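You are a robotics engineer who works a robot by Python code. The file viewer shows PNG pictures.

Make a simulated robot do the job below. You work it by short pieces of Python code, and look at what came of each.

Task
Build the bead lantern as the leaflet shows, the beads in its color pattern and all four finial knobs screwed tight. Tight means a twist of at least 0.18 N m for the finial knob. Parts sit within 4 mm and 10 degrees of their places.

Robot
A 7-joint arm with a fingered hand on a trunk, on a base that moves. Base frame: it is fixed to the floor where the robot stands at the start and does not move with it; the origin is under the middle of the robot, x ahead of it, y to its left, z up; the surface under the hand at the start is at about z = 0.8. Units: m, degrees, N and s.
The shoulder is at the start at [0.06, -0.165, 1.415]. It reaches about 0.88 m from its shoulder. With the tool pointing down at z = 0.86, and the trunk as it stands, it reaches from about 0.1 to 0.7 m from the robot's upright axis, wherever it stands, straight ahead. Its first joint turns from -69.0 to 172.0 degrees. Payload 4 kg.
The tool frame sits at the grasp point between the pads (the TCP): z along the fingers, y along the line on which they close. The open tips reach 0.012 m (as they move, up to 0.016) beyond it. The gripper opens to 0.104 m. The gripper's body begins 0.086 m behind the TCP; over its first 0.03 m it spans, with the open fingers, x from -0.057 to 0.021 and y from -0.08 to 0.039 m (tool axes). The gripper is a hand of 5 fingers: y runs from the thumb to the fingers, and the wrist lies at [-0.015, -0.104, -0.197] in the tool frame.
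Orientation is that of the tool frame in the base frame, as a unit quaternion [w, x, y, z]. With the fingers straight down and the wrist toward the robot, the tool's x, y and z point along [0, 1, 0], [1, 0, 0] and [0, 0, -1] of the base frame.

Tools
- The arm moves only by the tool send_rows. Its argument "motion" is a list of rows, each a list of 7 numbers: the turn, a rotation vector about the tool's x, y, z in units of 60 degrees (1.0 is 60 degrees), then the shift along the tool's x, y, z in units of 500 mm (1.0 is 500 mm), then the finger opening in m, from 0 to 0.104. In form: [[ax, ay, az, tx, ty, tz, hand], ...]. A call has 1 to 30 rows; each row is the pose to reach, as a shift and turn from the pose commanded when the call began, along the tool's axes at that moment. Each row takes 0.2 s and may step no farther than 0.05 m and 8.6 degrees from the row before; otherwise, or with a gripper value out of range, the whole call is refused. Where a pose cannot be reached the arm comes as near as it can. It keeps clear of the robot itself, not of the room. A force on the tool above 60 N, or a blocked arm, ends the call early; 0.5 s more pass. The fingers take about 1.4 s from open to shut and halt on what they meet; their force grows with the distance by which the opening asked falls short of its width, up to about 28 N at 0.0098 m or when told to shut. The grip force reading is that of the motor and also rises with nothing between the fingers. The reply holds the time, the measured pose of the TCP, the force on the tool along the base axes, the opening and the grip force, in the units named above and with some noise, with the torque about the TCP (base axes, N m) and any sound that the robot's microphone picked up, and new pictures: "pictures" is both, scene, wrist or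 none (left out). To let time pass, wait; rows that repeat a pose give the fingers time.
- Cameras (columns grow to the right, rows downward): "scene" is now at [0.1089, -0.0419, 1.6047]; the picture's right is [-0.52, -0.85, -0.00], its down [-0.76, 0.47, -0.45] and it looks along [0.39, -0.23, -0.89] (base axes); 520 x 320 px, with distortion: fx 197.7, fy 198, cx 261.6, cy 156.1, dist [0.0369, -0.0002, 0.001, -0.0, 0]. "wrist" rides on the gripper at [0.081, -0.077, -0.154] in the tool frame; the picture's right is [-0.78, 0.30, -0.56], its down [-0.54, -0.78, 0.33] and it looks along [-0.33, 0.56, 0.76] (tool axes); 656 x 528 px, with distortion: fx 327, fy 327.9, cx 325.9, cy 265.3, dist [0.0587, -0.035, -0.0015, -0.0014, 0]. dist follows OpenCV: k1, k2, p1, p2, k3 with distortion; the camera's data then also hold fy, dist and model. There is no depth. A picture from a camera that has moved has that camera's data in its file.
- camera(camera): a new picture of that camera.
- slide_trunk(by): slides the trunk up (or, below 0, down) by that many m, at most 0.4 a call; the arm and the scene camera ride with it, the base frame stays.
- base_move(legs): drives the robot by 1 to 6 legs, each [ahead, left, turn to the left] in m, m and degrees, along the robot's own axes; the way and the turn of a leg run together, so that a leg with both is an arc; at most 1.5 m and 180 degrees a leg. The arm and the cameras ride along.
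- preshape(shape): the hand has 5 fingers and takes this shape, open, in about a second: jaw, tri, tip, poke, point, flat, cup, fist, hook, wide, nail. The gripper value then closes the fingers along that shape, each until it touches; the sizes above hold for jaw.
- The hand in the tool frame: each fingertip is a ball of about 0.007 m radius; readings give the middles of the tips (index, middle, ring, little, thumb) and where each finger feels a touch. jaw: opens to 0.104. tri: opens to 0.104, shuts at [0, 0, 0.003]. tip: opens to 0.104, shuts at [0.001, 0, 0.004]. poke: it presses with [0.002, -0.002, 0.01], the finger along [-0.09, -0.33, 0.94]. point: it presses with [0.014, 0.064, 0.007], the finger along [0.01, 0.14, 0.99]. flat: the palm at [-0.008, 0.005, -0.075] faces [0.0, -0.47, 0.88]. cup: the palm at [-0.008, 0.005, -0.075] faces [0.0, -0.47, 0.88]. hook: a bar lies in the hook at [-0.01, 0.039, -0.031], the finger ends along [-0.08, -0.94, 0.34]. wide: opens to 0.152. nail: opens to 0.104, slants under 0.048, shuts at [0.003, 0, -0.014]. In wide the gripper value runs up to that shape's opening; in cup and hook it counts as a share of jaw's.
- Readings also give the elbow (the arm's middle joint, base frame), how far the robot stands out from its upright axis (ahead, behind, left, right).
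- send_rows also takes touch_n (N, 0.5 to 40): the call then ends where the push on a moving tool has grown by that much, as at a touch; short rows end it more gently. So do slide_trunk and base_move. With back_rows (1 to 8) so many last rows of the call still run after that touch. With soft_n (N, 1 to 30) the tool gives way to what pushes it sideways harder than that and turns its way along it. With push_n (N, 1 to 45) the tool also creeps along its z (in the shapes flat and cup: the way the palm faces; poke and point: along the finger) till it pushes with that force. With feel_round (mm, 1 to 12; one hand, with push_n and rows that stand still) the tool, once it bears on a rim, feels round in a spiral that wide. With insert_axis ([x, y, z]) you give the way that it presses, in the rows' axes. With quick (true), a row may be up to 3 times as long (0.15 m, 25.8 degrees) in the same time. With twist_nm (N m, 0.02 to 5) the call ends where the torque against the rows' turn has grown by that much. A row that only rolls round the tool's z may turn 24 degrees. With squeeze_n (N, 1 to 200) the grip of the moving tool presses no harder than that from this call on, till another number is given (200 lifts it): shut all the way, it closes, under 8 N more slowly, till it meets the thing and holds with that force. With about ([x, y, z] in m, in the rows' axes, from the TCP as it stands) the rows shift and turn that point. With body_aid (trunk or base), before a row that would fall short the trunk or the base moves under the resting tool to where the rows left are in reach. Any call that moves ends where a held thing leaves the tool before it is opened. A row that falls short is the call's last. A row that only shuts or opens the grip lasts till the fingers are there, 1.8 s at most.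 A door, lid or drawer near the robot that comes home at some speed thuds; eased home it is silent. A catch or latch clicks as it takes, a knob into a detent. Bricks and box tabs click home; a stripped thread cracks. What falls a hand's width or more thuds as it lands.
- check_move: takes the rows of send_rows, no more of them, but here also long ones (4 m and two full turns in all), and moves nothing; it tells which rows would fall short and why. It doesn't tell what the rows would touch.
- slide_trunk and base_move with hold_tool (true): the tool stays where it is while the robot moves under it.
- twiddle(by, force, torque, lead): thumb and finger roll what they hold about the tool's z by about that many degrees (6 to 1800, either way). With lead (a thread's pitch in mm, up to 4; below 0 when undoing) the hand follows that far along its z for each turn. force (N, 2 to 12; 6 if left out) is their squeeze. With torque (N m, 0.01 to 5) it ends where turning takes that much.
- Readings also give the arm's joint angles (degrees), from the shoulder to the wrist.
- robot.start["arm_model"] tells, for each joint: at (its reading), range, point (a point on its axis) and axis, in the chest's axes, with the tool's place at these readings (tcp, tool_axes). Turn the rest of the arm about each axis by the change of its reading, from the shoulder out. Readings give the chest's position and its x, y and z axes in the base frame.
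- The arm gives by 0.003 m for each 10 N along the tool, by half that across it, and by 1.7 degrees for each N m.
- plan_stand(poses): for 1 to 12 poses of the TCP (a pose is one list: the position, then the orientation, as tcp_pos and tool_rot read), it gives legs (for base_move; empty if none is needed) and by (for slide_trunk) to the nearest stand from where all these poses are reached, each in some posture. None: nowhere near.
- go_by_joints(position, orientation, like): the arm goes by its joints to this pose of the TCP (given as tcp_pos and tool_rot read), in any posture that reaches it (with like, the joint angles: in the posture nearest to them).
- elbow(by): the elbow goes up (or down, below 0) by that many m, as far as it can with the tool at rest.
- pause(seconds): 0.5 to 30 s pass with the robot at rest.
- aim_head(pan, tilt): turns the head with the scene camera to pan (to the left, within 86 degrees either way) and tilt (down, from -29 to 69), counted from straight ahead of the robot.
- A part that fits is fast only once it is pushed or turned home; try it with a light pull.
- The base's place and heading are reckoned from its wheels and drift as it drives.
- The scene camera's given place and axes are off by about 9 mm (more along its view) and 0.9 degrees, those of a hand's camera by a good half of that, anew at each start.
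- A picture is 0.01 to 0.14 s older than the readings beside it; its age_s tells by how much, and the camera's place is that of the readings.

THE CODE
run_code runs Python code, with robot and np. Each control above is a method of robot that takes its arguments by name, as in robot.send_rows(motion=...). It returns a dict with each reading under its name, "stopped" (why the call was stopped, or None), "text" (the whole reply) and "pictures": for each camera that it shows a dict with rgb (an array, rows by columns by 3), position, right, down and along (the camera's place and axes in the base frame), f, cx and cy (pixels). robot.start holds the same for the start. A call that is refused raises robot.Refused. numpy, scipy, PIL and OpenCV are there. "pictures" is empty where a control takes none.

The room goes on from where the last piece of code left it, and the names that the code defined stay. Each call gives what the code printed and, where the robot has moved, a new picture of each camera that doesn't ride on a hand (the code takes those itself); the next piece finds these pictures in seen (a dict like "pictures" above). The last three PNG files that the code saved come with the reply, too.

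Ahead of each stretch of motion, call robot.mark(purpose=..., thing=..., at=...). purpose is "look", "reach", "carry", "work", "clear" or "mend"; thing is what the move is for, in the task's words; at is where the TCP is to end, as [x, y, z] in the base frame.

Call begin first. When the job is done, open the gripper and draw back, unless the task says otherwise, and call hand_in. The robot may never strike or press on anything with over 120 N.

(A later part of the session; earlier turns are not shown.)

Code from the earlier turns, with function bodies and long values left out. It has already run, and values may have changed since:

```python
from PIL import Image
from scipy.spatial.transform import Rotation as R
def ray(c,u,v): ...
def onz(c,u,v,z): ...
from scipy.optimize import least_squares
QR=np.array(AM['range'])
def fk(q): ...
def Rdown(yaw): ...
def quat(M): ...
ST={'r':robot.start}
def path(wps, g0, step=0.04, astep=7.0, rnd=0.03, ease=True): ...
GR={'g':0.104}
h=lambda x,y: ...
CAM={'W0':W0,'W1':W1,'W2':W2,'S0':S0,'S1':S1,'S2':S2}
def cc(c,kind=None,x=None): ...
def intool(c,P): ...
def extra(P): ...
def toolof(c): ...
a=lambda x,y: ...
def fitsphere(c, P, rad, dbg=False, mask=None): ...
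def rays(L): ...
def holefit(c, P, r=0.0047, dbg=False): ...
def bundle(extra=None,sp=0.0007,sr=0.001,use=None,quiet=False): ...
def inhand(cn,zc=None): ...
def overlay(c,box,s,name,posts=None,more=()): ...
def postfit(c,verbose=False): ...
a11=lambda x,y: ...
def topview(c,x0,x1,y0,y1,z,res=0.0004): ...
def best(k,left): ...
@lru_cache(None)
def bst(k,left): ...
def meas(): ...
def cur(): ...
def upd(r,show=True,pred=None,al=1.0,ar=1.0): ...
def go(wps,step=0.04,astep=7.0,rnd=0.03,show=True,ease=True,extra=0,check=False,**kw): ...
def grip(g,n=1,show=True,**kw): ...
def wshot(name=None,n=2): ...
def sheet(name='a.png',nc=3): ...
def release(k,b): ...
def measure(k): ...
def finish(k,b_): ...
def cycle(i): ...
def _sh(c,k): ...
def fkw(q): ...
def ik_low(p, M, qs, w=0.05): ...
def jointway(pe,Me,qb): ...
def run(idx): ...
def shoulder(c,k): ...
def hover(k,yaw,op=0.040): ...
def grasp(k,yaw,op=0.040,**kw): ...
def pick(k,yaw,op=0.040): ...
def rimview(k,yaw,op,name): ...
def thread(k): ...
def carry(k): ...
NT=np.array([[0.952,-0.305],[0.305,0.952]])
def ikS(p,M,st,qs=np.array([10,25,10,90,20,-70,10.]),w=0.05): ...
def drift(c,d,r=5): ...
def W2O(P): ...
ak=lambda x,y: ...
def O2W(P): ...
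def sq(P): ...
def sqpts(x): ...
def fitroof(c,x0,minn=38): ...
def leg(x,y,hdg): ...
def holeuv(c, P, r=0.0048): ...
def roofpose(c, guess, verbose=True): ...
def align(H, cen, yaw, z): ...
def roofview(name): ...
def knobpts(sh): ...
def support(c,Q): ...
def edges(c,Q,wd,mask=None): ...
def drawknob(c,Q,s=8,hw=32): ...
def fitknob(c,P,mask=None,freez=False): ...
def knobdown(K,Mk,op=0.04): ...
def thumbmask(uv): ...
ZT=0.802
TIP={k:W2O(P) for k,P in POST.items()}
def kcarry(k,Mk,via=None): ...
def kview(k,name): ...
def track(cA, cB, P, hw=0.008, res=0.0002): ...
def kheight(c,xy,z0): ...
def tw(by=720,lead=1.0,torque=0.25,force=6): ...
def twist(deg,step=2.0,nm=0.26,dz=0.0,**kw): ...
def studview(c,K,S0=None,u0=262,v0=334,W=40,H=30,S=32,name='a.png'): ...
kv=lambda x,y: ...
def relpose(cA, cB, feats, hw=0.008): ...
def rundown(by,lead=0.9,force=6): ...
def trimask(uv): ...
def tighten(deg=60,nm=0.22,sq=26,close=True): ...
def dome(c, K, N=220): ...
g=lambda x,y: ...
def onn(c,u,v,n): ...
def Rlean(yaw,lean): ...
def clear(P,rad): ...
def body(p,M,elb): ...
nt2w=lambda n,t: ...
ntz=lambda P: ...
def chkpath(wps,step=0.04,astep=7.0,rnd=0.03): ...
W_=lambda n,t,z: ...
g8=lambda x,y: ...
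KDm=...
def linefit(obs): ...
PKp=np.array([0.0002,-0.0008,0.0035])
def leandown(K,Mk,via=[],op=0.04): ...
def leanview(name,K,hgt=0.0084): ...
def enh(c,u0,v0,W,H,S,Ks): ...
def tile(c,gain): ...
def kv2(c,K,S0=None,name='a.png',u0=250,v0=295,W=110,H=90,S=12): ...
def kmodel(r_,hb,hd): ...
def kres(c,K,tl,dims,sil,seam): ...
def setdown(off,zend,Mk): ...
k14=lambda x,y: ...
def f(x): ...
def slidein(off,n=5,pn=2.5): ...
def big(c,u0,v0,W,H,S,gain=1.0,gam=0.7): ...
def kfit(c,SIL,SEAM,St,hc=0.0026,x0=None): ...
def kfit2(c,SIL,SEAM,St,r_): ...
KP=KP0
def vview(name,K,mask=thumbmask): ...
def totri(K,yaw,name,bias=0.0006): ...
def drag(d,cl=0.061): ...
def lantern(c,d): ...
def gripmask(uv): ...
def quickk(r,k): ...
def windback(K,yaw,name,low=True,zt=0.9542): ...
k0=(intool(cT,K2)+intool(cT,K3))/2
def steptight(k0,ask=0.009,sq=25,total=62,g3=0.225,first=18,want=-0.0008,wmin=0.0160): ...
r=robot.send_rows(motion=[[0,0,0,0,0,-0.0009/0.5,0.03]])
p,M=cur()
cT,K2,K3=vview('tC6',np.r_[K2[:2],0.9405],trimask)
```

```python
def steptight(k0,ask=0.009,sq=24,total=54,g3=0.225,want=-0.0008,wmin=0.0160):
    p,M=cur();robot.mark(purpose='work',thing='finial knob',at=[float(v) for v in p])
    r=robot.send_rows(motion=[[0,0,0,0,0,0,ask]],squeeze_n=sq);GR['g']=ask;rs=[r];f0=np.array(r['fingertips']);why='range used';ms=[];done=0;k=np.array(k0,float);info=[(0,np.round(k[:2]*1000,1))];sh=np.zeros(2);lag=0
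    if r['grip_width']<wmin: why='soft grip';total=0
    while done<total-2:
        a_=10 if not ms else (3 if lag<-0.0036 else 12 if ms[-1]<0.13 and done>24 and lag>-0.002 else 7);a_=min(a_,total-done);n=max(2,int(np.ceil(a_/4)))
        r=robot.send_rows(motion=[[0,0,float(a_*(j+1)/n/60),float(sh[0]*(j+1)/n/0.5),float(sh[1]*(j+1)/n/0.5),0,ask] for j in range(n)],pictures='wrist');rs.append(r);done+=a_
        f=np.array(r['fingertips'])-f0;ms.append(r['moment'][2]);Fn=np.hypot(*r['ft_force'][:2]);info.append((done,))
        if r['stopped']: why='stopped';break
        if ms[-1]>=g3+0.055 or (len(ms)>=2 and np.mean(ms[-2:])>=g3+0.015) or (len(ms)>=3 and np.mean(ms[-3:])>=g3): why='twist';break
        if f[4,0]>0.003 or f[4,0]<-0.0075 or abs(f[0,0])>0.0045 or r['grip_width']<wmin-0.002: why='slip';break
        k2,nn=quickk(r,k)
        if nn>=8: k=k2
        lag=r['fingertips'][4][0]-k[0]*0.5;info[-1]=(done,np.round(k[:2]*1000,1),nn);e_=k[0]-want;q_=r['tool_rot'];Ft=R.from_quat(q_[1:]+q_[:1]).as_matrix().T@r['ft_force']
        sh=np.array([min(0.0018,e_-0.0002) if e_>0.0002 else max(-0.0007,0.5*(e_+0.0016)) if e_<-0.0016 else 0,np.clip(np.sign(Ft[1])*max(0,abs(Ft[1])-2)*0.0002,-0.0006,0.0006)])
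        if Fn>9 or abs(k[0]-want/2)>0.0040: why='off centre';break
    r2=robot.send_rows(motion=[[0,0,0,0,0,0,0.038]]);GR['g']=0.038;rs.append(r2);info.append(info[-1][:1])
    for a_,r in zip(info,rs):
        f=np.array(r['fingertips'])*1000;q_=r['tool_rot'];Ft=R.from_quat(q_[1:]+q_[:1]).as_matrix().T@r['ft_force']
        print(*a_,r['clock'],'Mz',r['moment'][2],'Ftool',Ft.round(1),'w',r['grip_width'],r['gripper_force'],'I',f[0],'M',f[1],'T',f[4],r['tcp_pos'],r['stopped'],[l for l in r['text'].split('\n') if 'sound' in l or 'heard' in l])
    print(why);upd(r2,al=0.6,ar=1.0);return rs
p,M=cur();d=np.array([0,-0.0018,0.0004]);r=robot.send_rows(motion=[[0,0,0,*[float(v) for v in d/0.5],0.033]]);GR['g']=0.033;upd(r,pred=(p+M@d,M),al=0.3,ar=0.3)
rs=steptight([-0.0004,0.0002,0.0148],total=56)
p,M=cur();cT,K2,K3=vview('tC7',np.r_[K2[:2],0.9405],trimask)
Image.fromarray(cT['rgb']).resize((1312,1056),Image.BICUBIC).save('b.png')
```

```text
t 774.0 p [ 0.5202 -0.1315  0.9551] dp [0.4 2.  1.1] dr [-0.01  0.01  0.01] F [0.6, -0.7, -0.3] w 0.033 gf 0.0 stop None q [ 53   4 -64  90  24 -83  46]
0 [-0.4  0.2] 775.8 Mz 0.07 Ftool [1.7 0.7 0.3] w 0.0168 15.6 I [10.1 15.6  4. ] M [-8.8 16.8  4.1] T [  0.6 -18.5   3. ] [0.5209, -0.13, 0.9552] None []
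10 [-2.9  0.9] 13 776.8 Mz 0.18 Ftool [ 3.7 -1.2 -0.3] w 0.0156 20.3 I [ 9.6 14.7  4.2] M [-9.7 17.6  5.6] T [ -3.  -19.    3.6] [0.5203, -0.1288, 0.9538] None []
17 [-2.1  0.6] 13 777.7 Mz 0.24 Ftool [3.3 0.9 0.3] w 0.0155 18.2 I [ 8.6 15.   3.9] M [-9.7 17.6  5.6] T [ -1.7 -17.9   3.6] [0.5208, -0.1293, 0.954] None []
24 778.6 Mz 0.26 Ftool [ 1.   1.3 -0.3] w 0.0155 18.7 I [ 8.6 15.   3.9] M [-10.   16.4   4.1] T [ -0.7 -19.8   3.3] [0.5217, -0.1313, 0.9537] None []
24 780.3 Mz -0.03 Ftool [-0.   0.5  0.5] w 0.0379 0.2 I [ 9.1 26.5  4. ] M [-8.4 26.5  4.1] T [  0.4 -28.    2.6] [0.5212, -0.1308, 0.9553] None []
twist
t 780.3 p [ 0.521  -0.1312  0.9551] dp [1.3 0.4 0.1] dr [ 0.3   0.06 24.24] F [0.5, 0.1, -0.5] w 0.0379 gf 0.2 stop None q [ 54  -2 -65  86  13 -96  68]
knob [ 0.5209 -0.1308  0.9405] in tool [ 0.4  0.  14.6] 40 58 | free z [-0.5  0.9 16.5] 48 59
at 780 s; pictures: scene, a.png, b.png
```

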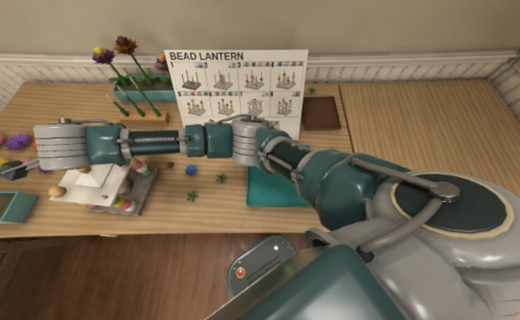

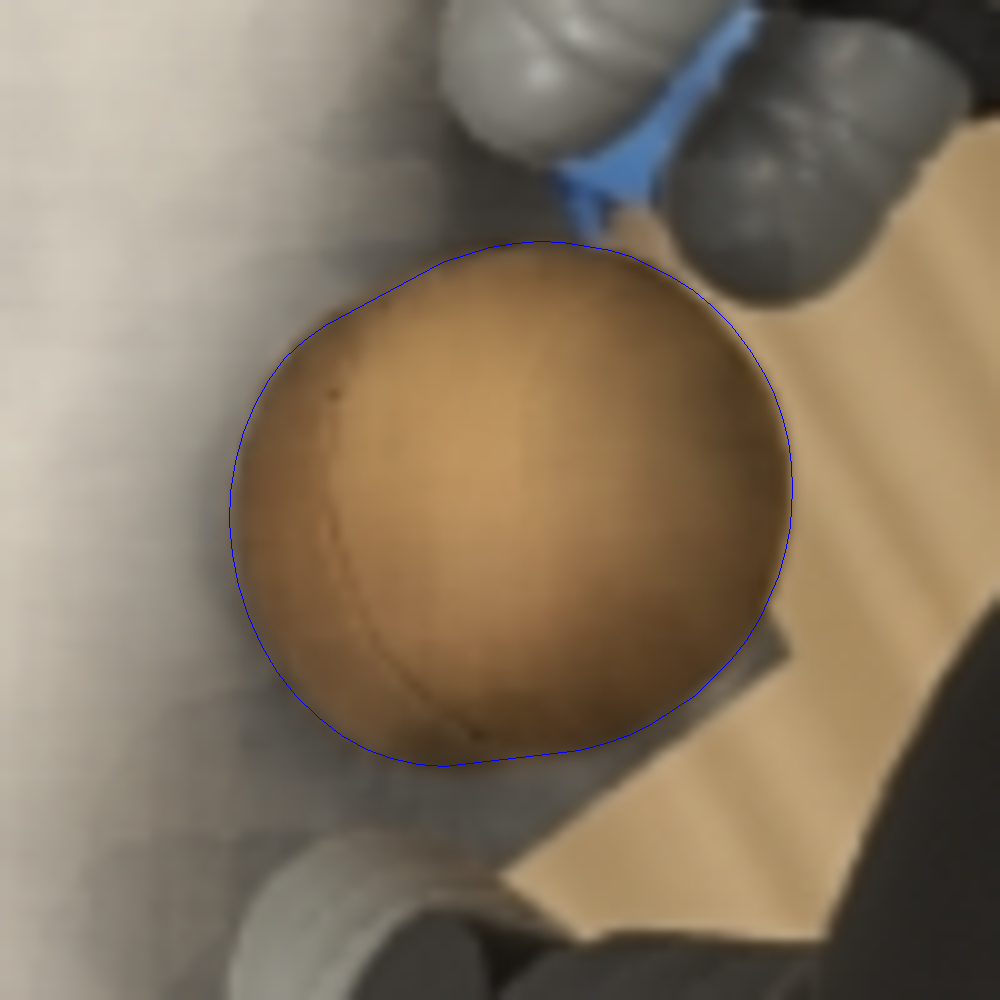

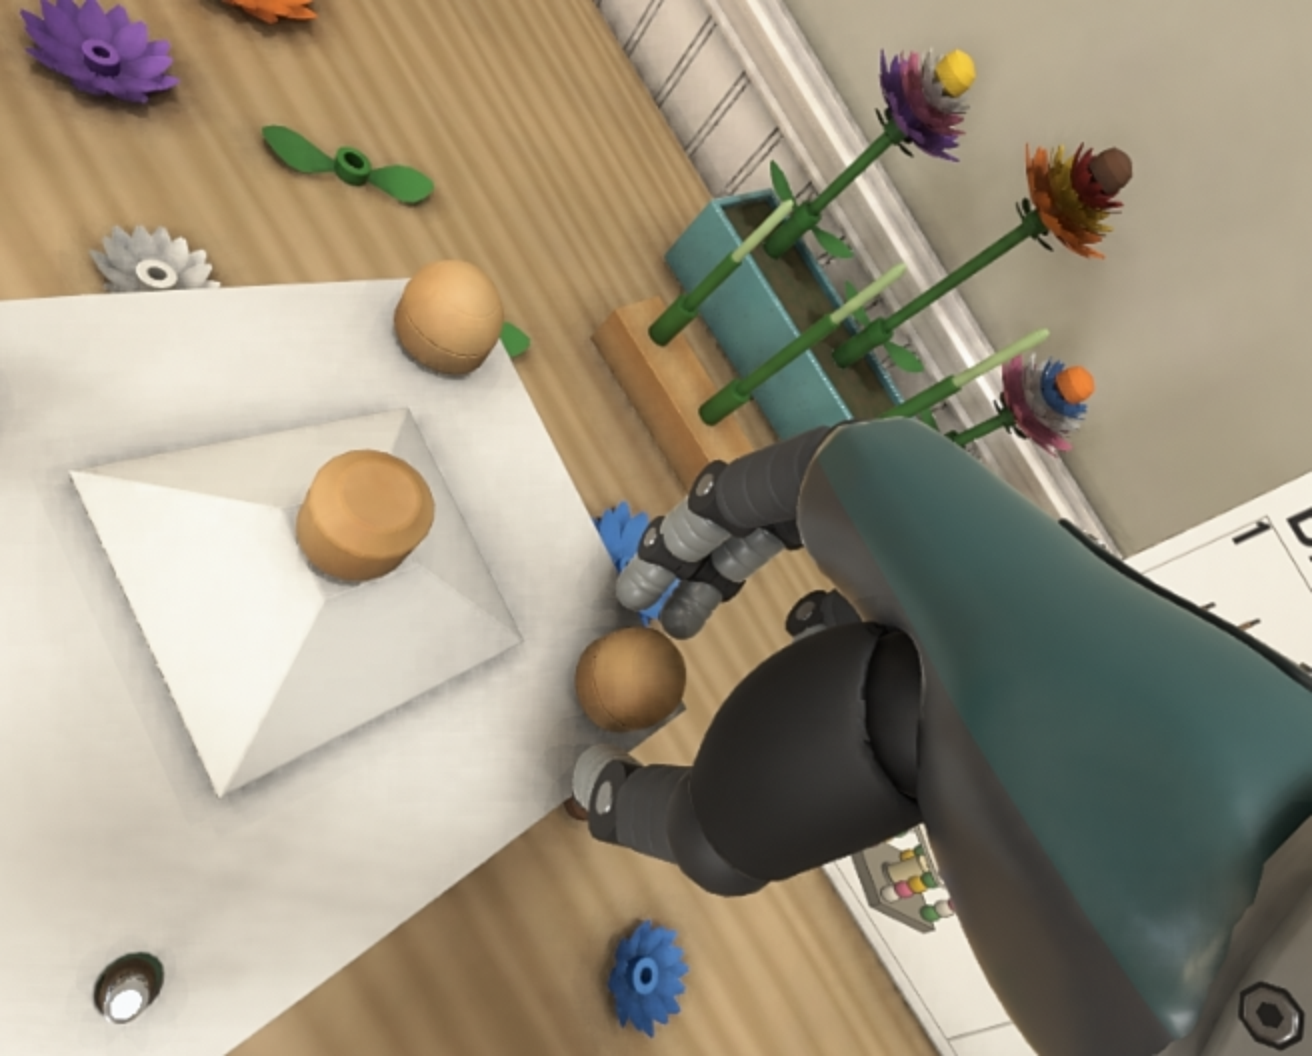

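```python
KN=lantern(cT,{'BR':(631,680),'BL':(449,318),'FRs':(124,1005)}) if False else None
FRs=onz(cT,*h(124,1005),0.9515);print('FR stud',FRs,'BR',K2,np.linalg.norm((FRs-K2)[:2]));TIP['FR']=FRs
cH=cc(CAM['hC'])
def ont(c,u,v,t):
    r_=ray(c,u,v);o=c['position'];k=(t-NT[1]@o[:2])/(NT[1]@r_[:2]);return ntz(o+k*r_)
print('strut',[ont(cH,*h(*uv),-0.404) for uv in [(573,143),(600,126),(680,62),(755,0),(495,0)]])
KD=np.r_[KDm[:2],0.8135];r=ST['r'];st=(*r['robot x, y, heading'],r['chest position'][2])
for yw,ln in [(70,12),(70,16),(70,20),(62,16),(78,16)]:
    Mk=Rlean(yw,ln);q_,e_,el=ikS(KD,Mk,st);P,rad=body(KD,Mk,el);n_,t_=(P[:,:2]@NT.T).T
    print(yw,ln,q_,e_,np.round(clear(P,rad),3),'max t',(t_+rad).max().round(3),'min n near strut',(n_-rad)[t_+rad>-0.44].min().round(3))
```

```text
FR stud [ 0.4149 -0.0829  0.9515] BR [ 0.5209 -0.1308  0.9405] 0.11629171504202504
strut [array([ 0.854, -0.404,  0.806]), array([ 0.851, -0.404,  0.821]), array([ 0.84 , -0.404,  0.862]), array([ 0.83 , -0.404,  0.893]), array([ 0.801, -0.404,  0.805])]
70 12 [  40   31   18   37   49  -78 -101] 0.0 [0.026 0.011] max t -0.409 min n near strut 0.869
70 16 [  35   31   17   44   52  -75 -100] 0.0 [0.028 0.015] max t -0.409 min n near strut 0.864
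70 20 [  31   31   17   50   54  -73 -100] 0.0 [0.029 0.02 ] max t -0.409 min n near strut 0.858
62 16 [ 31  31  16  51  52 -71 -89] 0.0 [0.01  0.012] max t -0.407 min n near strut 0.868
78 16 [  41   31   19   36   49  -79 -111] 0.0 [0.028 0.018] max t -0.411 min n near strut 0.86
at 780 s; pictures: none, as the robot has not moved
```

```python
MD=Rlean(72,17);p,M=cur();PD=W_(0.87,-0.59,0.895)
wps=[(p+[0,0,0.04],M,0.04),(W_(0.58,-0.07,1.005),Rlean(30,10),0.045),(W_(0.64,-0.30,0.98),Rlean(55,22),0.05),(W_(0.66,-0.48,0.97),Rlean(62,24),0.05),(W_(0.71,-0.605,0.95),Rlean(66,22),0.05),(W_(0.81,-0.62,0.92),Rlean(70,19),0.06),(PD,MD,0.08)]
chkpath(wps,step=0.042)
```

```text
[[   0.536    0.034    0.977    0.195    0.354    0.      72.       3.     -83.      88.      35.     -91.      84.   ]
 [   0.544    0.014    0.996    0.193    0.334    0.      79.       7.     -88.      93.      42.     -89.      84.   ]
 [   0.558   -0.019    1.       0.179    0.317    0.      80.      13.     -90.      99.      43.     -87.      79.   ]
 [   0.573   -0.053    1.003    0.163    0.305    0.      81.      19.     -90.     105.      43.     -85.      72.   ]
 [   0.585   -0.09     1.003    0.151    0.296    0.      81.      26.     -91.     112.      43.     -83.      67.   ]
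 [   0.595   -0.129    0.999    0.141    0.29     0.      84.      34.     -95.     118.      42.     -79.      64.   ]
 [   0.605   -0.169    0.994    0.132    0.294    0.     105.      36.    -120.     123.      43.     -63.      74.   ]
 [   0.616   -0.208    0.99     0.122    0.316    0.     120.      33.    -142.     128.      37.     -50.      84.   ]
 [   0.626   -0.247    0.986    0.113    0.315    0.     122.      40.    -147.     131.      30.     -47.      78.   ]
 [   0.636   -0.286    0.982    0.103    0.309    0.     121.      53.    -147.     134.      28.     -45.      64.   ]
 [   0.643   -0.326    0.979    0.097    0.304    0.     121.      66.    -147.     135.      29.     -43.      48.   ]
 [   0.647   -0.367    0.976    0.092    0.3      0.     123.      81.    -147.     136.      35.     -41.      29.   ]
 [   0.652   -0.407    0.974    0.088    0.297    0.      97.      93.    -119.     136.      44.     -39.       9.   ]
 [   0.656   -0.448    0.972    0.083    0.293    0.      73.     100.     -97.     134.      52.     -31.      -3.   ]
 [   0.664   -0.488    0.968    0.076    0.286    0.      63.     106.     -91.     130.      65.     -23.     -19.   ]
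 [   0.678   -0.525    0.963    0.062    0.272    0.      61.     109.     -91.     125.      89.     -19.     -45.   ]
 [   0.693   -0.563    0.957    0.063    0.257    0.      61.     110.     -92.     118.     114.     -21.     -73.   ]
 [   0.711   -0.596    0.95     0.075    0.238    0.      60.     110.     -92.     110.     132.     -25.     -93.   ]
 [   0.744   -0.61     0.94     0.07     0.204    0.      60.     105.     -91.     100.     139.     -30.    -100.   ]
 [   0.782   -0.615    0.928    0.068    0.163    0.      61.      98.     -90.      89.     142.     -37.    -104.   ]
 [   0.819   -0.613    0.915    0.075    0.123    0.      61.      90.     -90.      77.     143.     -43.    -107.   ]
 [   0.854   -0.597    0.901    0.076    0.085    0.      16.      44.      28.      66.      66.     -90.     -96.   ]
 [   0.869   -0.59     0.895    0.078    0.068    0.      29.      34.      40.      61.      45.     -99.    -105.   ]]
every row is in reach
fingertips at the last pose, as now bent (base frame): [[0.651, -0.8, 0.887], [0.668, -0.805, 0.892], [0.654, -0.836, 0.956], [0.664, -0.84, 0.963], [0.643, -0.854, 0.89]]
at 780 s; pictures: scene
```

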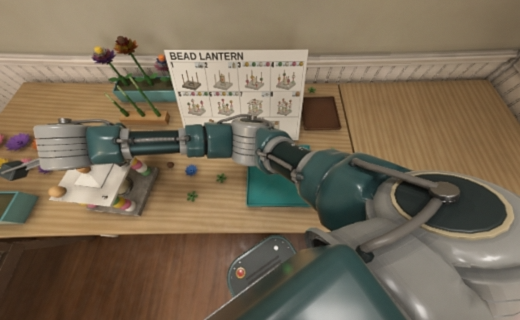

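```python
wps=[(p+[0,0,0.04],Rlean(16,3),0.04),(W_(0.56,-0.02,1.01),Rlean(52,26),0.045),(W_(0.60,-0.16,0.995),Rlean(62,32),0.05),(W_(0.645,-0.30,0.98),Rlean(62,32),0.05),(W_(0.665,-0.48,0.97),Rlean(62,32),0.05),(W_(0.715,-0.605,0.95),Rlean(64,32),0.05),(W_(0.81,-0.62,0.92),Rlean(69,25),0.06),(PD,MD,0.08)]
chkpath(wps,step=0.042,astep=7.5)
```

```text
[[   0.536    0.034    0.977    0.197    0.355    0.      72.       3.     -83.      88.      35.     -91.      81.   ]
 [   0.538    0.029    0.996    0.206    0.343    0.      79.       4.     -88.      90.      41.     -89.      79.   ]
 [   0.542    0.019    0.999    0.207    0.338    0.      80.       6.     -90.      92.      41.     -87.      73.   ]
 [   0.546    0.01     1.002    0.207    0.333    0.      80.       7.     -90.      95.      40.     -87.      67.   ]
 [   0.55     0.001    1.004    0.203    0.328    0.      80.       9.     -90.      97.      39.     -86.      61.   ]
 [   0.555   -0.008    1.007    0.199    0.323    0.      80.      11.     -91.     100.      37.     -85.      54.   ]
 [   0.559   -0.02     1.009    0.194    0.318    0.      80.      13.     -91.     103.      36.     -84.      48.   ]
 [   0.568   -0.049    1.007    0.179    0.308    0.      79.      18.     -91.     109.      34.     -84.      44.   ]
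 [   0.579   -0.088    1.003    0.164    0.299    0.      78.      26.     -91.     116.      32.     -82.      42.   ]
 [   0.59    -0.127    0.999    0.153    0.293    0.      80.      33.     -95.     122.      31.     -78.      41.   ]
 [   0.602   -0.166    0.994    0.142    0.292    0.     101.      36.    -120.     127.      30.     -65.      55.   ]
 [   0.614   -0.205    0.99     0.129    0.309    0.     117.      33.    -141.     131.      24.     -56.      71.   ]
 [   0.626   -0.243    0.986    0.116    0.313    0.     119.      39.    -147.     134.      18.     -53.      70.   ]
 [   0.639   -0.282    0.982    0.104    0.318    0.     118.      52.    -147.     136.      16.     -51.      60.   ]
 [   0.647   -0.322    0.979    0.095    0.309    0.     118.      65.    -147.     137.      16.     -47.      48.   ]
 [   0.651   -0.362    0.977    0.09     0.304    0.     119.      79.    -147.     138.      20.     -44.      33.   ]
 [   0.656   -0.403    0.974    0.085    0.3      0.      98.      92.    -124.     138.      27.     -40.      15.   ]
 [   0.661   -0.443    0.972    0.08     0.295    0.      71.     100.     -99.     137.      30.     -32.      10.   ]
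 [   0.668   -0.483    0.969    0.072    0.287    0.      60.     105.     -92.     134.      33.     -22.       6.   ]
 [   0.681   -0.521    0.963    0.058    0.274    0.      54.     109.     -89.     129.      42.     -13.      -4.   ]
 [   0.696   -0.558    0.957    0.058    0.258    0.      39.     112.     -80.     123.      51.      -2.     -12.   ]
 [   0.713   -0.593    0.951    0.071    0.241    0.      33.     112.     -78.     116.      23.       7.      15.   ]
 [   0.744   -0.609    0.941    0.069    0.21     0.      39.     108.     -80.     106.     -13.      15.      51.   ]
 [   0.783   -0.615    0.928    0.067    0.172    0.      50.     101.     -85.      94.     -30.      26.      65.   ]
 [   0.819   -0.613    0.916    0.074    0.129    0.      55.      93.     -85.      82.     -34.      35.      69.   ]
 [   0.854   -0.597    0.901    0.075    0.087    0.      14.      44.      29.      68.    -113.      88.      84.   ]
 [   0.869   -0.59     0.895    0.078    0.068    0.      29.      35.      40.      61.    -135.      98.      75.   ]]
every row is in reach
fingertips at the last pose, as now bent (base frame): [[0.651, -0.8, 0.887], [0.668, -0.805, 0.892], [0.654, -0.836, 0.956], [0.664, -0.84, 0.963], [0.643, -0.854, 0.89]]
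at 780 s; pictures: scene
```

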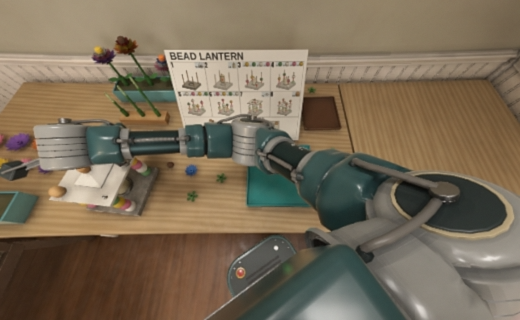

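```python
def emul(wps,step=0.042,astep=7.5,rnd=0.03,every=2):
    rows=path(wps,GR['g'],step,astep,rnd,True);p,M=cur();r=ST['r'];Cx=np.array(r['chest axes']).T;o=np.array(r['chest position']);q=np.array(r['joint angles'],float);out=[]
    for row in rows:
        Mi=M@R.from_rotvec(np.array(row[:3])*np.pi/3).as_matrix();pi=p+M@(np.array(row[3:6])*0.5);pc=Cx.T@(pi-o);Mc=Cx.T@Mi;qs=q.copy()
        def f(x):
            a_,b_,_=fk(x);return np.r_[(a_-pc)*1000,R.from_matrix(b_@Mc.T).as_rotvec()*300,(x-qs)*0.02]
        s_=least_squares(f,np.clip(qs,QR[:,0]+0.1,QR[:,1]-0.1),bounds=(QR[:,0],QR[:,1]));q=s_.x;el=fkw(q)[2][3]
        out.append((*ntz(pi),*np.round(clear(*body(pi,Mi,el)),3),round(np.linalg.norm(s_.fun[:6]),1),*np.round(q),*ntz(el)))
    print(np.array(out)[::-1][::every][::-1])
emul(wps)
qn=np.array(ST['r']['joint angles'])
def jpath(qa,qb,n=11):
    out=[]
    for t_ in np.linspace(0,1,n):
        pi,Mi,pts=fkw(qa+(qb-qa)*t_);out.append((*ntz(pi),*np.round(clear(*body(pi,Mi,pts[3])),3),*ntz(pts[3])))
    print(np.array(out))
```

```text
[[  0.536   0.034   0.977   0.197   0.389   0.     56.     -2.    -64.     88.     16.    -99.     65.      0.524  -0.325   1.074]
 [  0.542   0.019   0.999   0.195   0.382   0.     59.      1.    -67.     92.     19.    -99.     54.      0.543  -0.333   1.092]
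 [  0.55    0.001   1.004   0.184   0.363   0.     62.      5.    -70.     97.     21.    -96.     44.      0.562  -0.353   1.103]
 [  0.559  -0.02    1.009   0.174   0.345   0.     64.     11.    -73.    103.     24.    -93.     33.      0.58   -0.376   1.114]
 [  0.579  -0.088   1.003   0.155   0.322   0.     62.     24.    -74.    116.     24.    -90.     28.      0.603  -0.452   1.114]
 [  0.602  -0.166   0.994   0.142   0.318   0.     59.     40.    -75.    128.     24.    -82.     23.      0.607  -0.548   1.124]
 [  0.626  -0.243   0.986   0.116   0.331   0.     56.     57.    -74.    134.     25.    -72.     21.      0.588  -0.642   1.15 ]
 [  0.647  -0.322   0.979   0.095   0.309   0.     53.     74.    -74.    137.     26.    -57.     19.      0.546  -0.726   1.197]
 [  0.656  -0.403   0.974   0.085   0.3     0.     49.     92.    -76.    138.     26.    -40.     18.      0.486  -0.784   1.258]
 [  0.668  -0.483   0.969   0.072   0.287   0.     47.    106.    -81.    134.     25.    -21.     16.      0.43   -0.81    1.313]
 [  0.696  -0.558   0.957   0.058   0.258   0.     38.    112.    -79.    123.     26.     -1.     13.      0.414  -0.808   1.348]
 [  0.744  -0.609   0.941   0.069   0.21    0.     20.    110.    -67.    107.     19.     15.     23.      0.449  -0.79    1.355]
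 [  0.819  -0.613   0.916   0.074   0.129   0.    -21.    101.    -23.     82.     -6.     31.     50.      0.507  -0.765   1.306]
 [  0.869  -0.59    0.895   0.078   0.068   2.5   -66.    119.      0.     63.     27.     46.     38.      0.59   -0.669   1.308]]
at 780 s; pictures: none, as the robot has not moved
```

```python
PM=W_(0.635,-0.36,0.985);MM=Rlean(62,32);qM,e_,el=ikS(PM,MM,st,qs=np.array([-7,25,10,138,35,-81,-40.]),w=0.05);print(qM,e_,ntz(el))
qa=np.array([57,-2,-64,88,18,-102,68.]);print(ntz(fkw(qa)[0]))
jpath(qa,qM.astype(float))
```

```text
[ -6  30   7 142  32 -84 -37] 0.0 [ 0.376 -0.652  0.965]
[0.536 0.026 0.984]
[[ 0.536  0.026  0.984  0.196  0.389  0.528 -0.323  1.081]
 [ 0.534  0.004  0.974  0.179  0.38   0.523 -0.35   1.051]
 [ 0.54  -0.023  0.967  0.161  0.367  0.514 -0.38   1.024]
 [ 0.551 -0.054  0.961  0.144  0.353  0.502 -0.412  1.001]
 [ 0.566 -0.091  0.955  0.13   0.338  0.488 -0.445  0.982]
 [ 0.582 -0.131  0.951  0.117  0.324  0.472 -0.48   0.967]
 [ 0.598 -0.176  0.949  0.108  0.313  0.454 -0.515  0.956]
 [ 0.613 -0.224  0.95   0.105  0.308  0.435 -0.551  0.951]
 [ 0.625 -0.272  0.957  0.101  0.309  0.416 -0.586  0.951]
 [ 0.633 -0.319  0.969  0.101  0.315  0.397 -0.62   0.956]
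 [ 0.637 -0.362  0.987  0.108  0.321  0.38  -0.653  0.966]]
at 780 s; pictures: none, as the robot has not moved
```

```python
p,M=cur();robot.mark(purpose='clear',thing='finial knob',at=[float(p[0]),float(p[1]-0.015),1.012])
go([(p+[0,0,0.03],M,0.042),(p+[0,-0.015,0.057],Rlean(18,4),0.05)],step=0.025,rnd=0.01,check=True,squeeze_n=8)
robot.mark(purpose='reach',thing='finial knob',at=[float(v) for v in KD])
qa=np.array(ST['r']['joint angles']);jpath(qa,qM.astype(float),6)
r=robot.go_by_joints(position=[float(v) for v in PM],orientation=[float(v) for v in quat(MM)],like=[float(v) for v in qM]);upd(r,pred=(PM,MM),al=0.7,ar=0.5)
wps=[(W_(0.655,-0.49,0.975),Rlean(62,32),0.05),(W_(0.715,-0.61,0.95),Rlean(64,32),0.05),(W_(0.81,-0.62,0.92),Rlean(69,25),0.07),(PD,MD,0.1)]
emul(wps,every=1)
```

```text
t 782.1 p [ 0.5211 -0.1463  1.0118] dp [ 0.3 -0.2 -0.8] dr [-0.01  0.06 -0.08] F [0.0, -0.9, -0.4] w 0.0497 gf 0.0 stop None q [  62    0  -67   91   23 -101   64]
[[ 0.538  0.022  1.011  0.198  0.376  0.549 -0.328  1.108]
 [ 0.538 -0.022  0.993  0.18   0.379  0.533 -0.382  1.044]
 [ 0.562 -0.086  0.979  0.148  0.351  0.504 -0.446  0.994]
 [ 0.596 -0.169  0.967  0.123  0.324  0.465 -0.515  0.963]
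 [ 0.623 -0.267  0.966  0.108  0.315  0.422 -0.586  0.953]
 [ 0.637 -0.363  0.988  0.108  0.321  0.38  -0.655  0.966]]
t 785.1 p [ 0.4952 -0.5365  0.9856] dp [ 0.7 -0.1  0.8] dr [-0.13 -0.01 -0.28] F [-1.0, 0.0, 0.4] w 0.0497 gf 0.2 stop None q [ -5  50  -4 142  33 -73 -17]
[[  0.638  -0.381   0.984   0.105   0.319   0.    -13.     52.      5.    142.     37.    -69.    -20.      0.417  -0.748   1.051]
 [  0.644  -0.421   0.981   0.098   0.312   0.    -25.     51.     19.    141.     44.    -64.    -28.      0.379  -0.769   1.059]
 [  0.65   -0.46    0.977   0.092   0.306   0.    -34.     48.     30.    139.     52.    -61.    -37.      0.342  -0.781   1.063]
 [  0.66   -0.498   0.973   0.081   0.295   0.    -39.     45.     38.    135.     60.    -59.    -47.      0.316  -0.787   1.068]
 [  0.677  -0.534   0.966   0.065   0.278   0.    -41.     44.     43.    130.     68.    -58.    -57.      0.305  -0.79    1.072]
 [  0.694  -0.569   0.958   0.067   0.26    0.    -42.     44.     47.    123.     75.    -58.    -67.      0.302  -0.791   1.073]
 [  0.714  -0.6     0.951   0.077   0.24    0.    -41.     45.     48.    116.     80.    -58.    -75.      0.309  -0.791   1.074]
 [  0.746  -0.613   0.94    0.072   0.208   0.    -36.     50.     45.    106.     86.    -60.    -80.      0.344  -0.792   1.081]
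 [  0.784  -0.617   0.928   0.068   0.17    0.    -28.     56.     37.     95.     90.    -61.    -85.      0.389  -0.787   1.09 ]
 [  0.821  -0.613   0.915   0.075   0.128   0.    -15.     60.     24.     82.     94.    -64.    -89.      0.436  -0.771   1.097]
 [  0.854  -0.597   0.901   0.075   0.086   0.      6.     59.     10.     69.     91.    -71.    -92.      0.484  -0.735   1.09 ]
 [  0.869  -0.59    0.895   0.078   0.068   0.     15.     58.      4.     62.     89.    -74.    -93.      0.506  -0.715   1.088]]
at 785 s; pictures: scene
```

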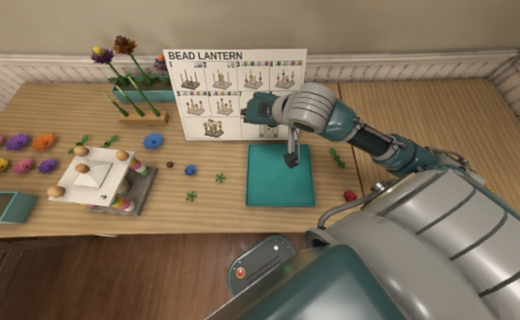

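```python
r=go(wps,step=0.042,astep=7.5,check=True)
r=robot.preshape(shape='tip');GR['g']=0.104;upd(r,al=0.4,ar=0.35);print(ntz(np.array(r['elbow'])))
c=cc(wshot('hD',4));Image.fromarray(c['rgb']).resize((1312,1056),Image.BICUBIC).save('a.png')
K,n,m=fitknob(c,[KDm[0],KDm[1],ZT]);print(ntz(K),n,m);KDn=K
Image.fromarray(drawknob(c,KP+K)).save('b.png')
tgD=np.r_[K[:2],ZT+0.0085]-MD@PKp
wD=[(W_(0.895,-0.50,0.875),MD,0.05),(tgD-MD[:,2]*0.035,MD,0.04),(tgD,MD,0.04)];emul(wD,step=0.025,every=1,rnd=0.02)
```

```text
t 788.4 p [ 0.6475 -0.8295  0.894 ] dp [-1.1 -3.6 -1.4] dr [0.08 0.15 0.18] F [-0.1, 0.1, 0.4] w 0.097 gf 0.0 stop None q [ 14  66 -10  64 103 -65 -94]
t 789.3 p [ 0.6474 -0.8299  0.8939] dp [-0.4 -1.  -0.3] dr [-0.01  0.09  0.14] F [-0.1, 0.1, 0.2] w 0.0971 gf 0.0 stop None q [ 14  66 -10  64 103 -65 -94]
[ 0.507 -0.74   1.126]
[ 0.909 -0.467  0.802] 47 60
[[  0.873  -0.581   0.892   0.074   0.063   0.     17.     64.    -11.     62.    101.    -65.    -93.      0.514  -0.732   1.12 ]
 [  0.878  -0.56    0.887   0.066   0.056   0.     20.     62.    -13.     62.     99.    -65.    -92.      0.521  -0.721   1.113]
 [  0.884  -0.539   0.883   0.063   0.05    0.     24.     60.    -15.     62.     96.    -64.    -90.      0.528  -0.708   1.107]
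 [  0.889  -0.518   0.879   0.06    0.043   0.     27.     58.    -17.     61.     94.    -64.    -88.      0.535  -0.695   1.101]
 [  0.894  -0.499   0.872   0.049   0.036   0.     29.     55.    -19.     60.     92.    -63.    -87.      0.541  -0.682   1.094]
 [  0.896  -0.481   0.859   0.038   0.031   0.     31.     53.    -21.     58.     90.    -62.    -87.      0.545  -0.668   1.087]
 [  0.9    -0.469   0.843   0.032   0.027   0.     32.     50.    -22.     55.     89.    -61.    -89.      0.549  -0.654   1.08 ]
 [  0.905  -0.466   0.823   0.034   0.022   0.     34.     48.    -22.     50.     88.    -60.    -92.      0.554  -0.638   1.074]
 [  0.908  -0.466   0.814   0.035   0.019   0.     35.     46.    -22.     47.     88.    -60.    -95.      0.556  -0.63    1.073]]
at 793 s; pictures: scene, a.png, b.png
```

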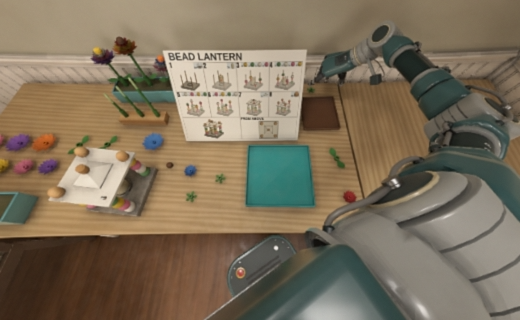

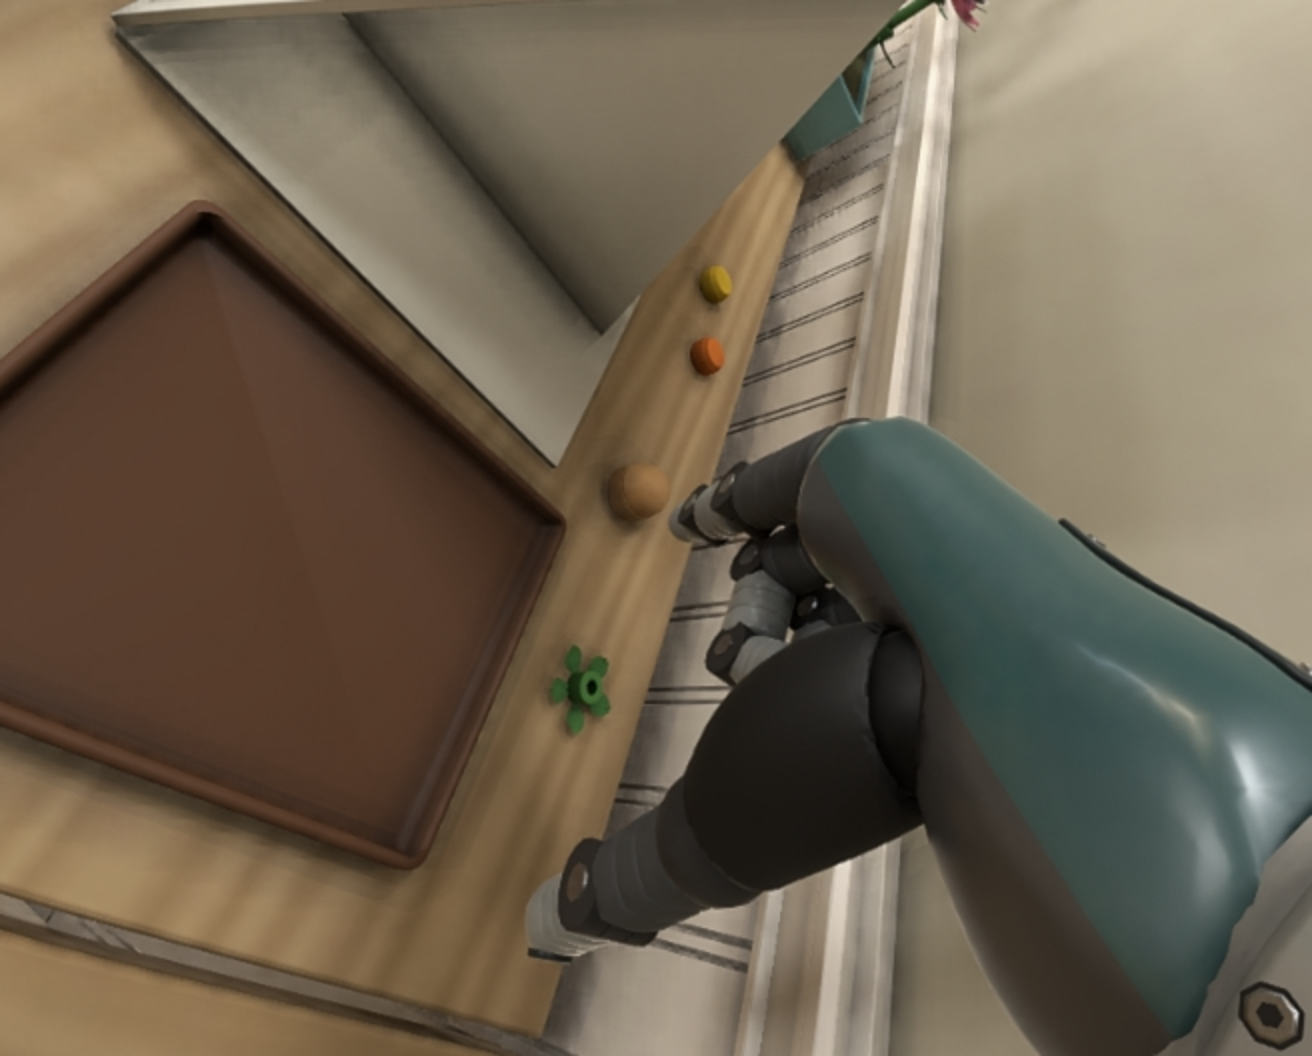

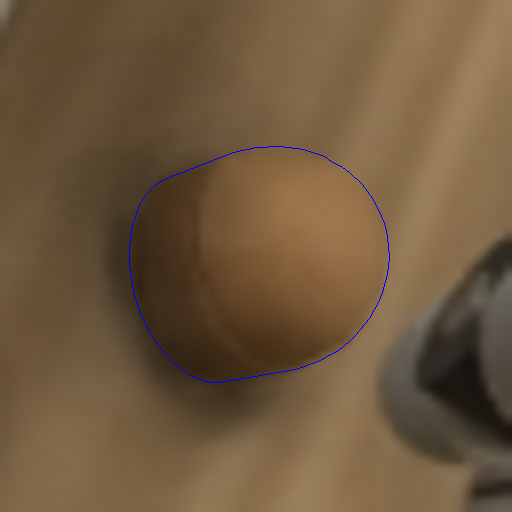

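```python
import inspect
robot.mark(purpose='reach',thing='finial knob',at=[float(v) for v in tgD])
r=leandown(KDn,MD,via=[wD[0]])
c,K2,K3=leanview('kD1',KDn,hgt=0.0084)
Image.fromarray(c['rgb']).save('b.png')
```

```text
t 796.2 p [ 0.7228 -0.7199  0.8221] dp [0.  1.7 1.7] dr [-0.    0.12  0.27] F [0.4, -0.3, 0.5] w 0.0408 gf 0.1 stop None q [ 34  47 -22  50  87 -60 -92]
t 798.7 p [ 0.7228 -0.7184  0.8143] dp [0.  2.7 0.4] dr [-0.05  0.12  0.21] F [0.5, 0.3, -0.3] w 0.0405 gf 0.1 stop None q [ 34  46 -22  49  87 -60 -93]
clock: 798.7
knob - pinch (n,t,z) [ 1.567 -2.155 -8.4  ] 22 37 | free [  5.999   1.095 -12.819] 26 36 pinch z 0.8108868837970363
at 799 s; pictures: scene, a.png, b.png
```

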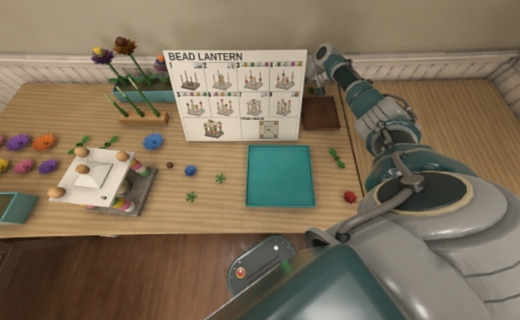

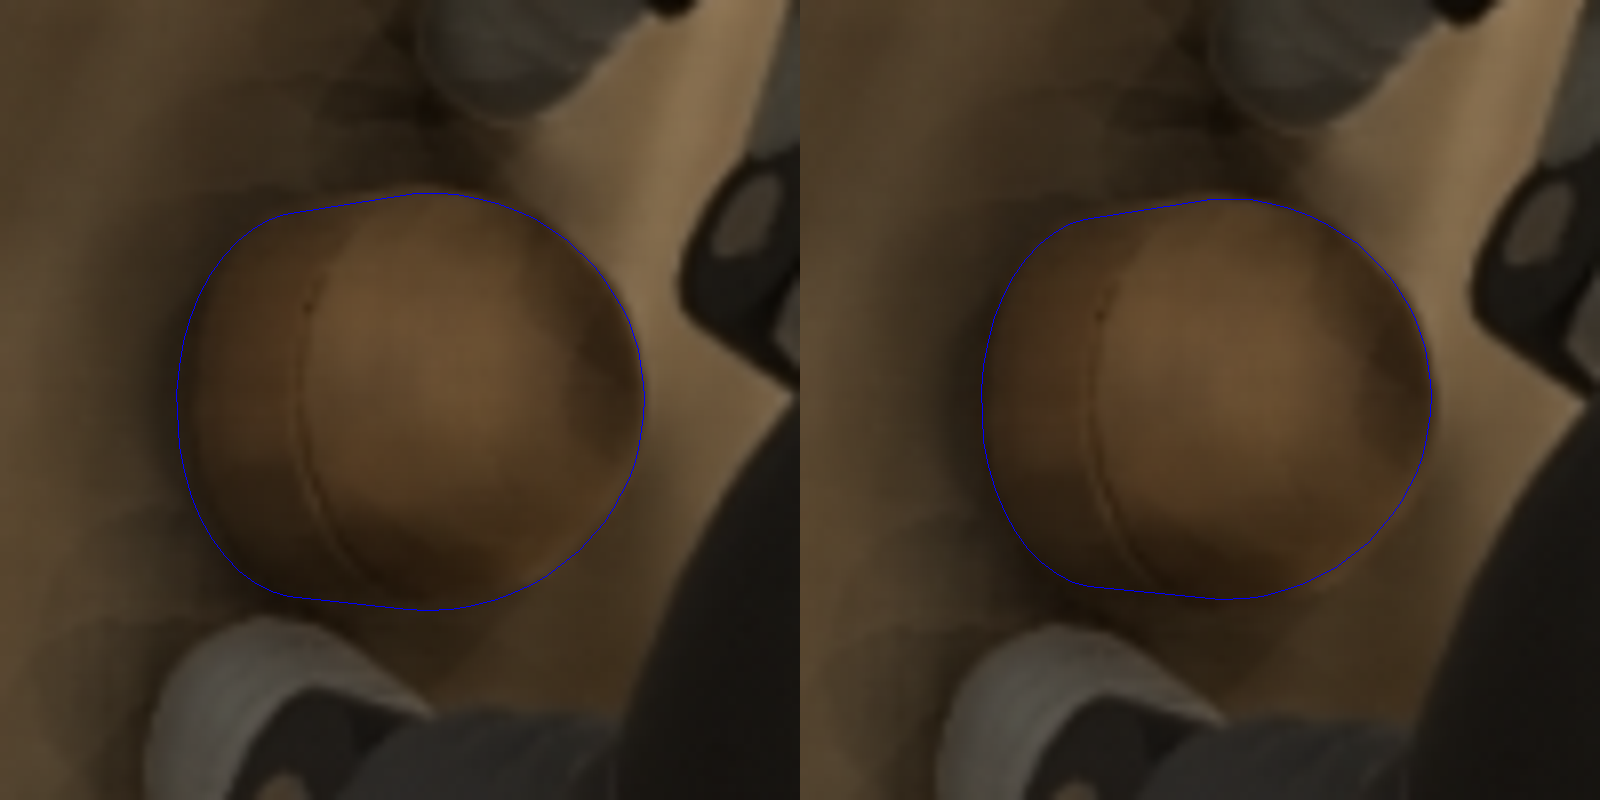

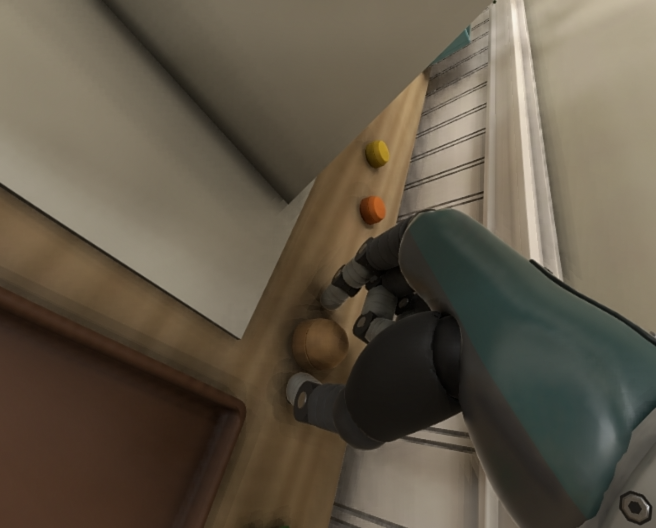

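```python
print(ST['r']['text'][-400:])
p,M=cur();d_=W_(0.0012,-0.0018,0)
go([(p+d_,MD,0.034)],step=0.003,ease=False)
grip(0,squeeze_n=8)
r=ST['r'];print(np.array(r['fingertips'])*1000,r['ft_force'],r['moment'])
c=cc(wshot('kD2',4));p,M=cur();pin=p+M@PKp
K2,n,m=fitknob(c,[pin[0],pin[1],pin[2]-0.0084],thumbmask);print(ntz((K2-pin)*1000),n,m)
Image.fromarray(drawknob(c,KP+K2,s=10,hw=50)).save('a.png')
```

```text
06, 1.0714]
joints allow a turn about the tool's z of: [210.0, -30.0]
a touch in row 7; it went on from row 9
trunk travel left (down, up): [-0.755, 0.155]
robot x, y, heading: [0.0323, -0.4265, 14.2]
stands out: [0.646, 0.24, 0.24, 0.578]
chest position: [0.0346, -0.4318, 1.2601]
chest axes: [[0.9698, 0.244, -0.0023], [-0.244, 0.9698, 0.0039], [0.0032, -0.0032, 1.0]]
head pan, tilt: [-31.6, 63.0]
t 799.4 p [ 0.7236 -0.7209  0.8143] dp [ 0.6 -1.1 -0. ] dr [-0.04  0.04  0.16] F [-0.2, -0.6, 0.5] w 0.0331 gf 0.1 stop None q [ 34  46 -21  48  87 -60 -94]
t 800.7 p [ 0.7237 -0.7211  0.8142] dp [ 0.3 -0.9 -0.2] dr [0.04 0.03 0.1 ] F [0.5, 0.7, -0.1] w 0.0242 gf 7.9 stop None q [ 34  46 -21  48  87 -60 -94]
[[  0.2  17.4   4.2]
 [ -9.   -3.8 -53.1]
 [-25.1  -7.3 -60.4]
 [-35.7  -7.4 -66.7]
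 [  0.7 -19.7   2.5]] [0.5, 0.7, -0.1] [0.03, 0.0, -0.02]
[ 0.287 -0.378 -8.4  ] 19 35
at 801 s; pictures: scene, a.png
```

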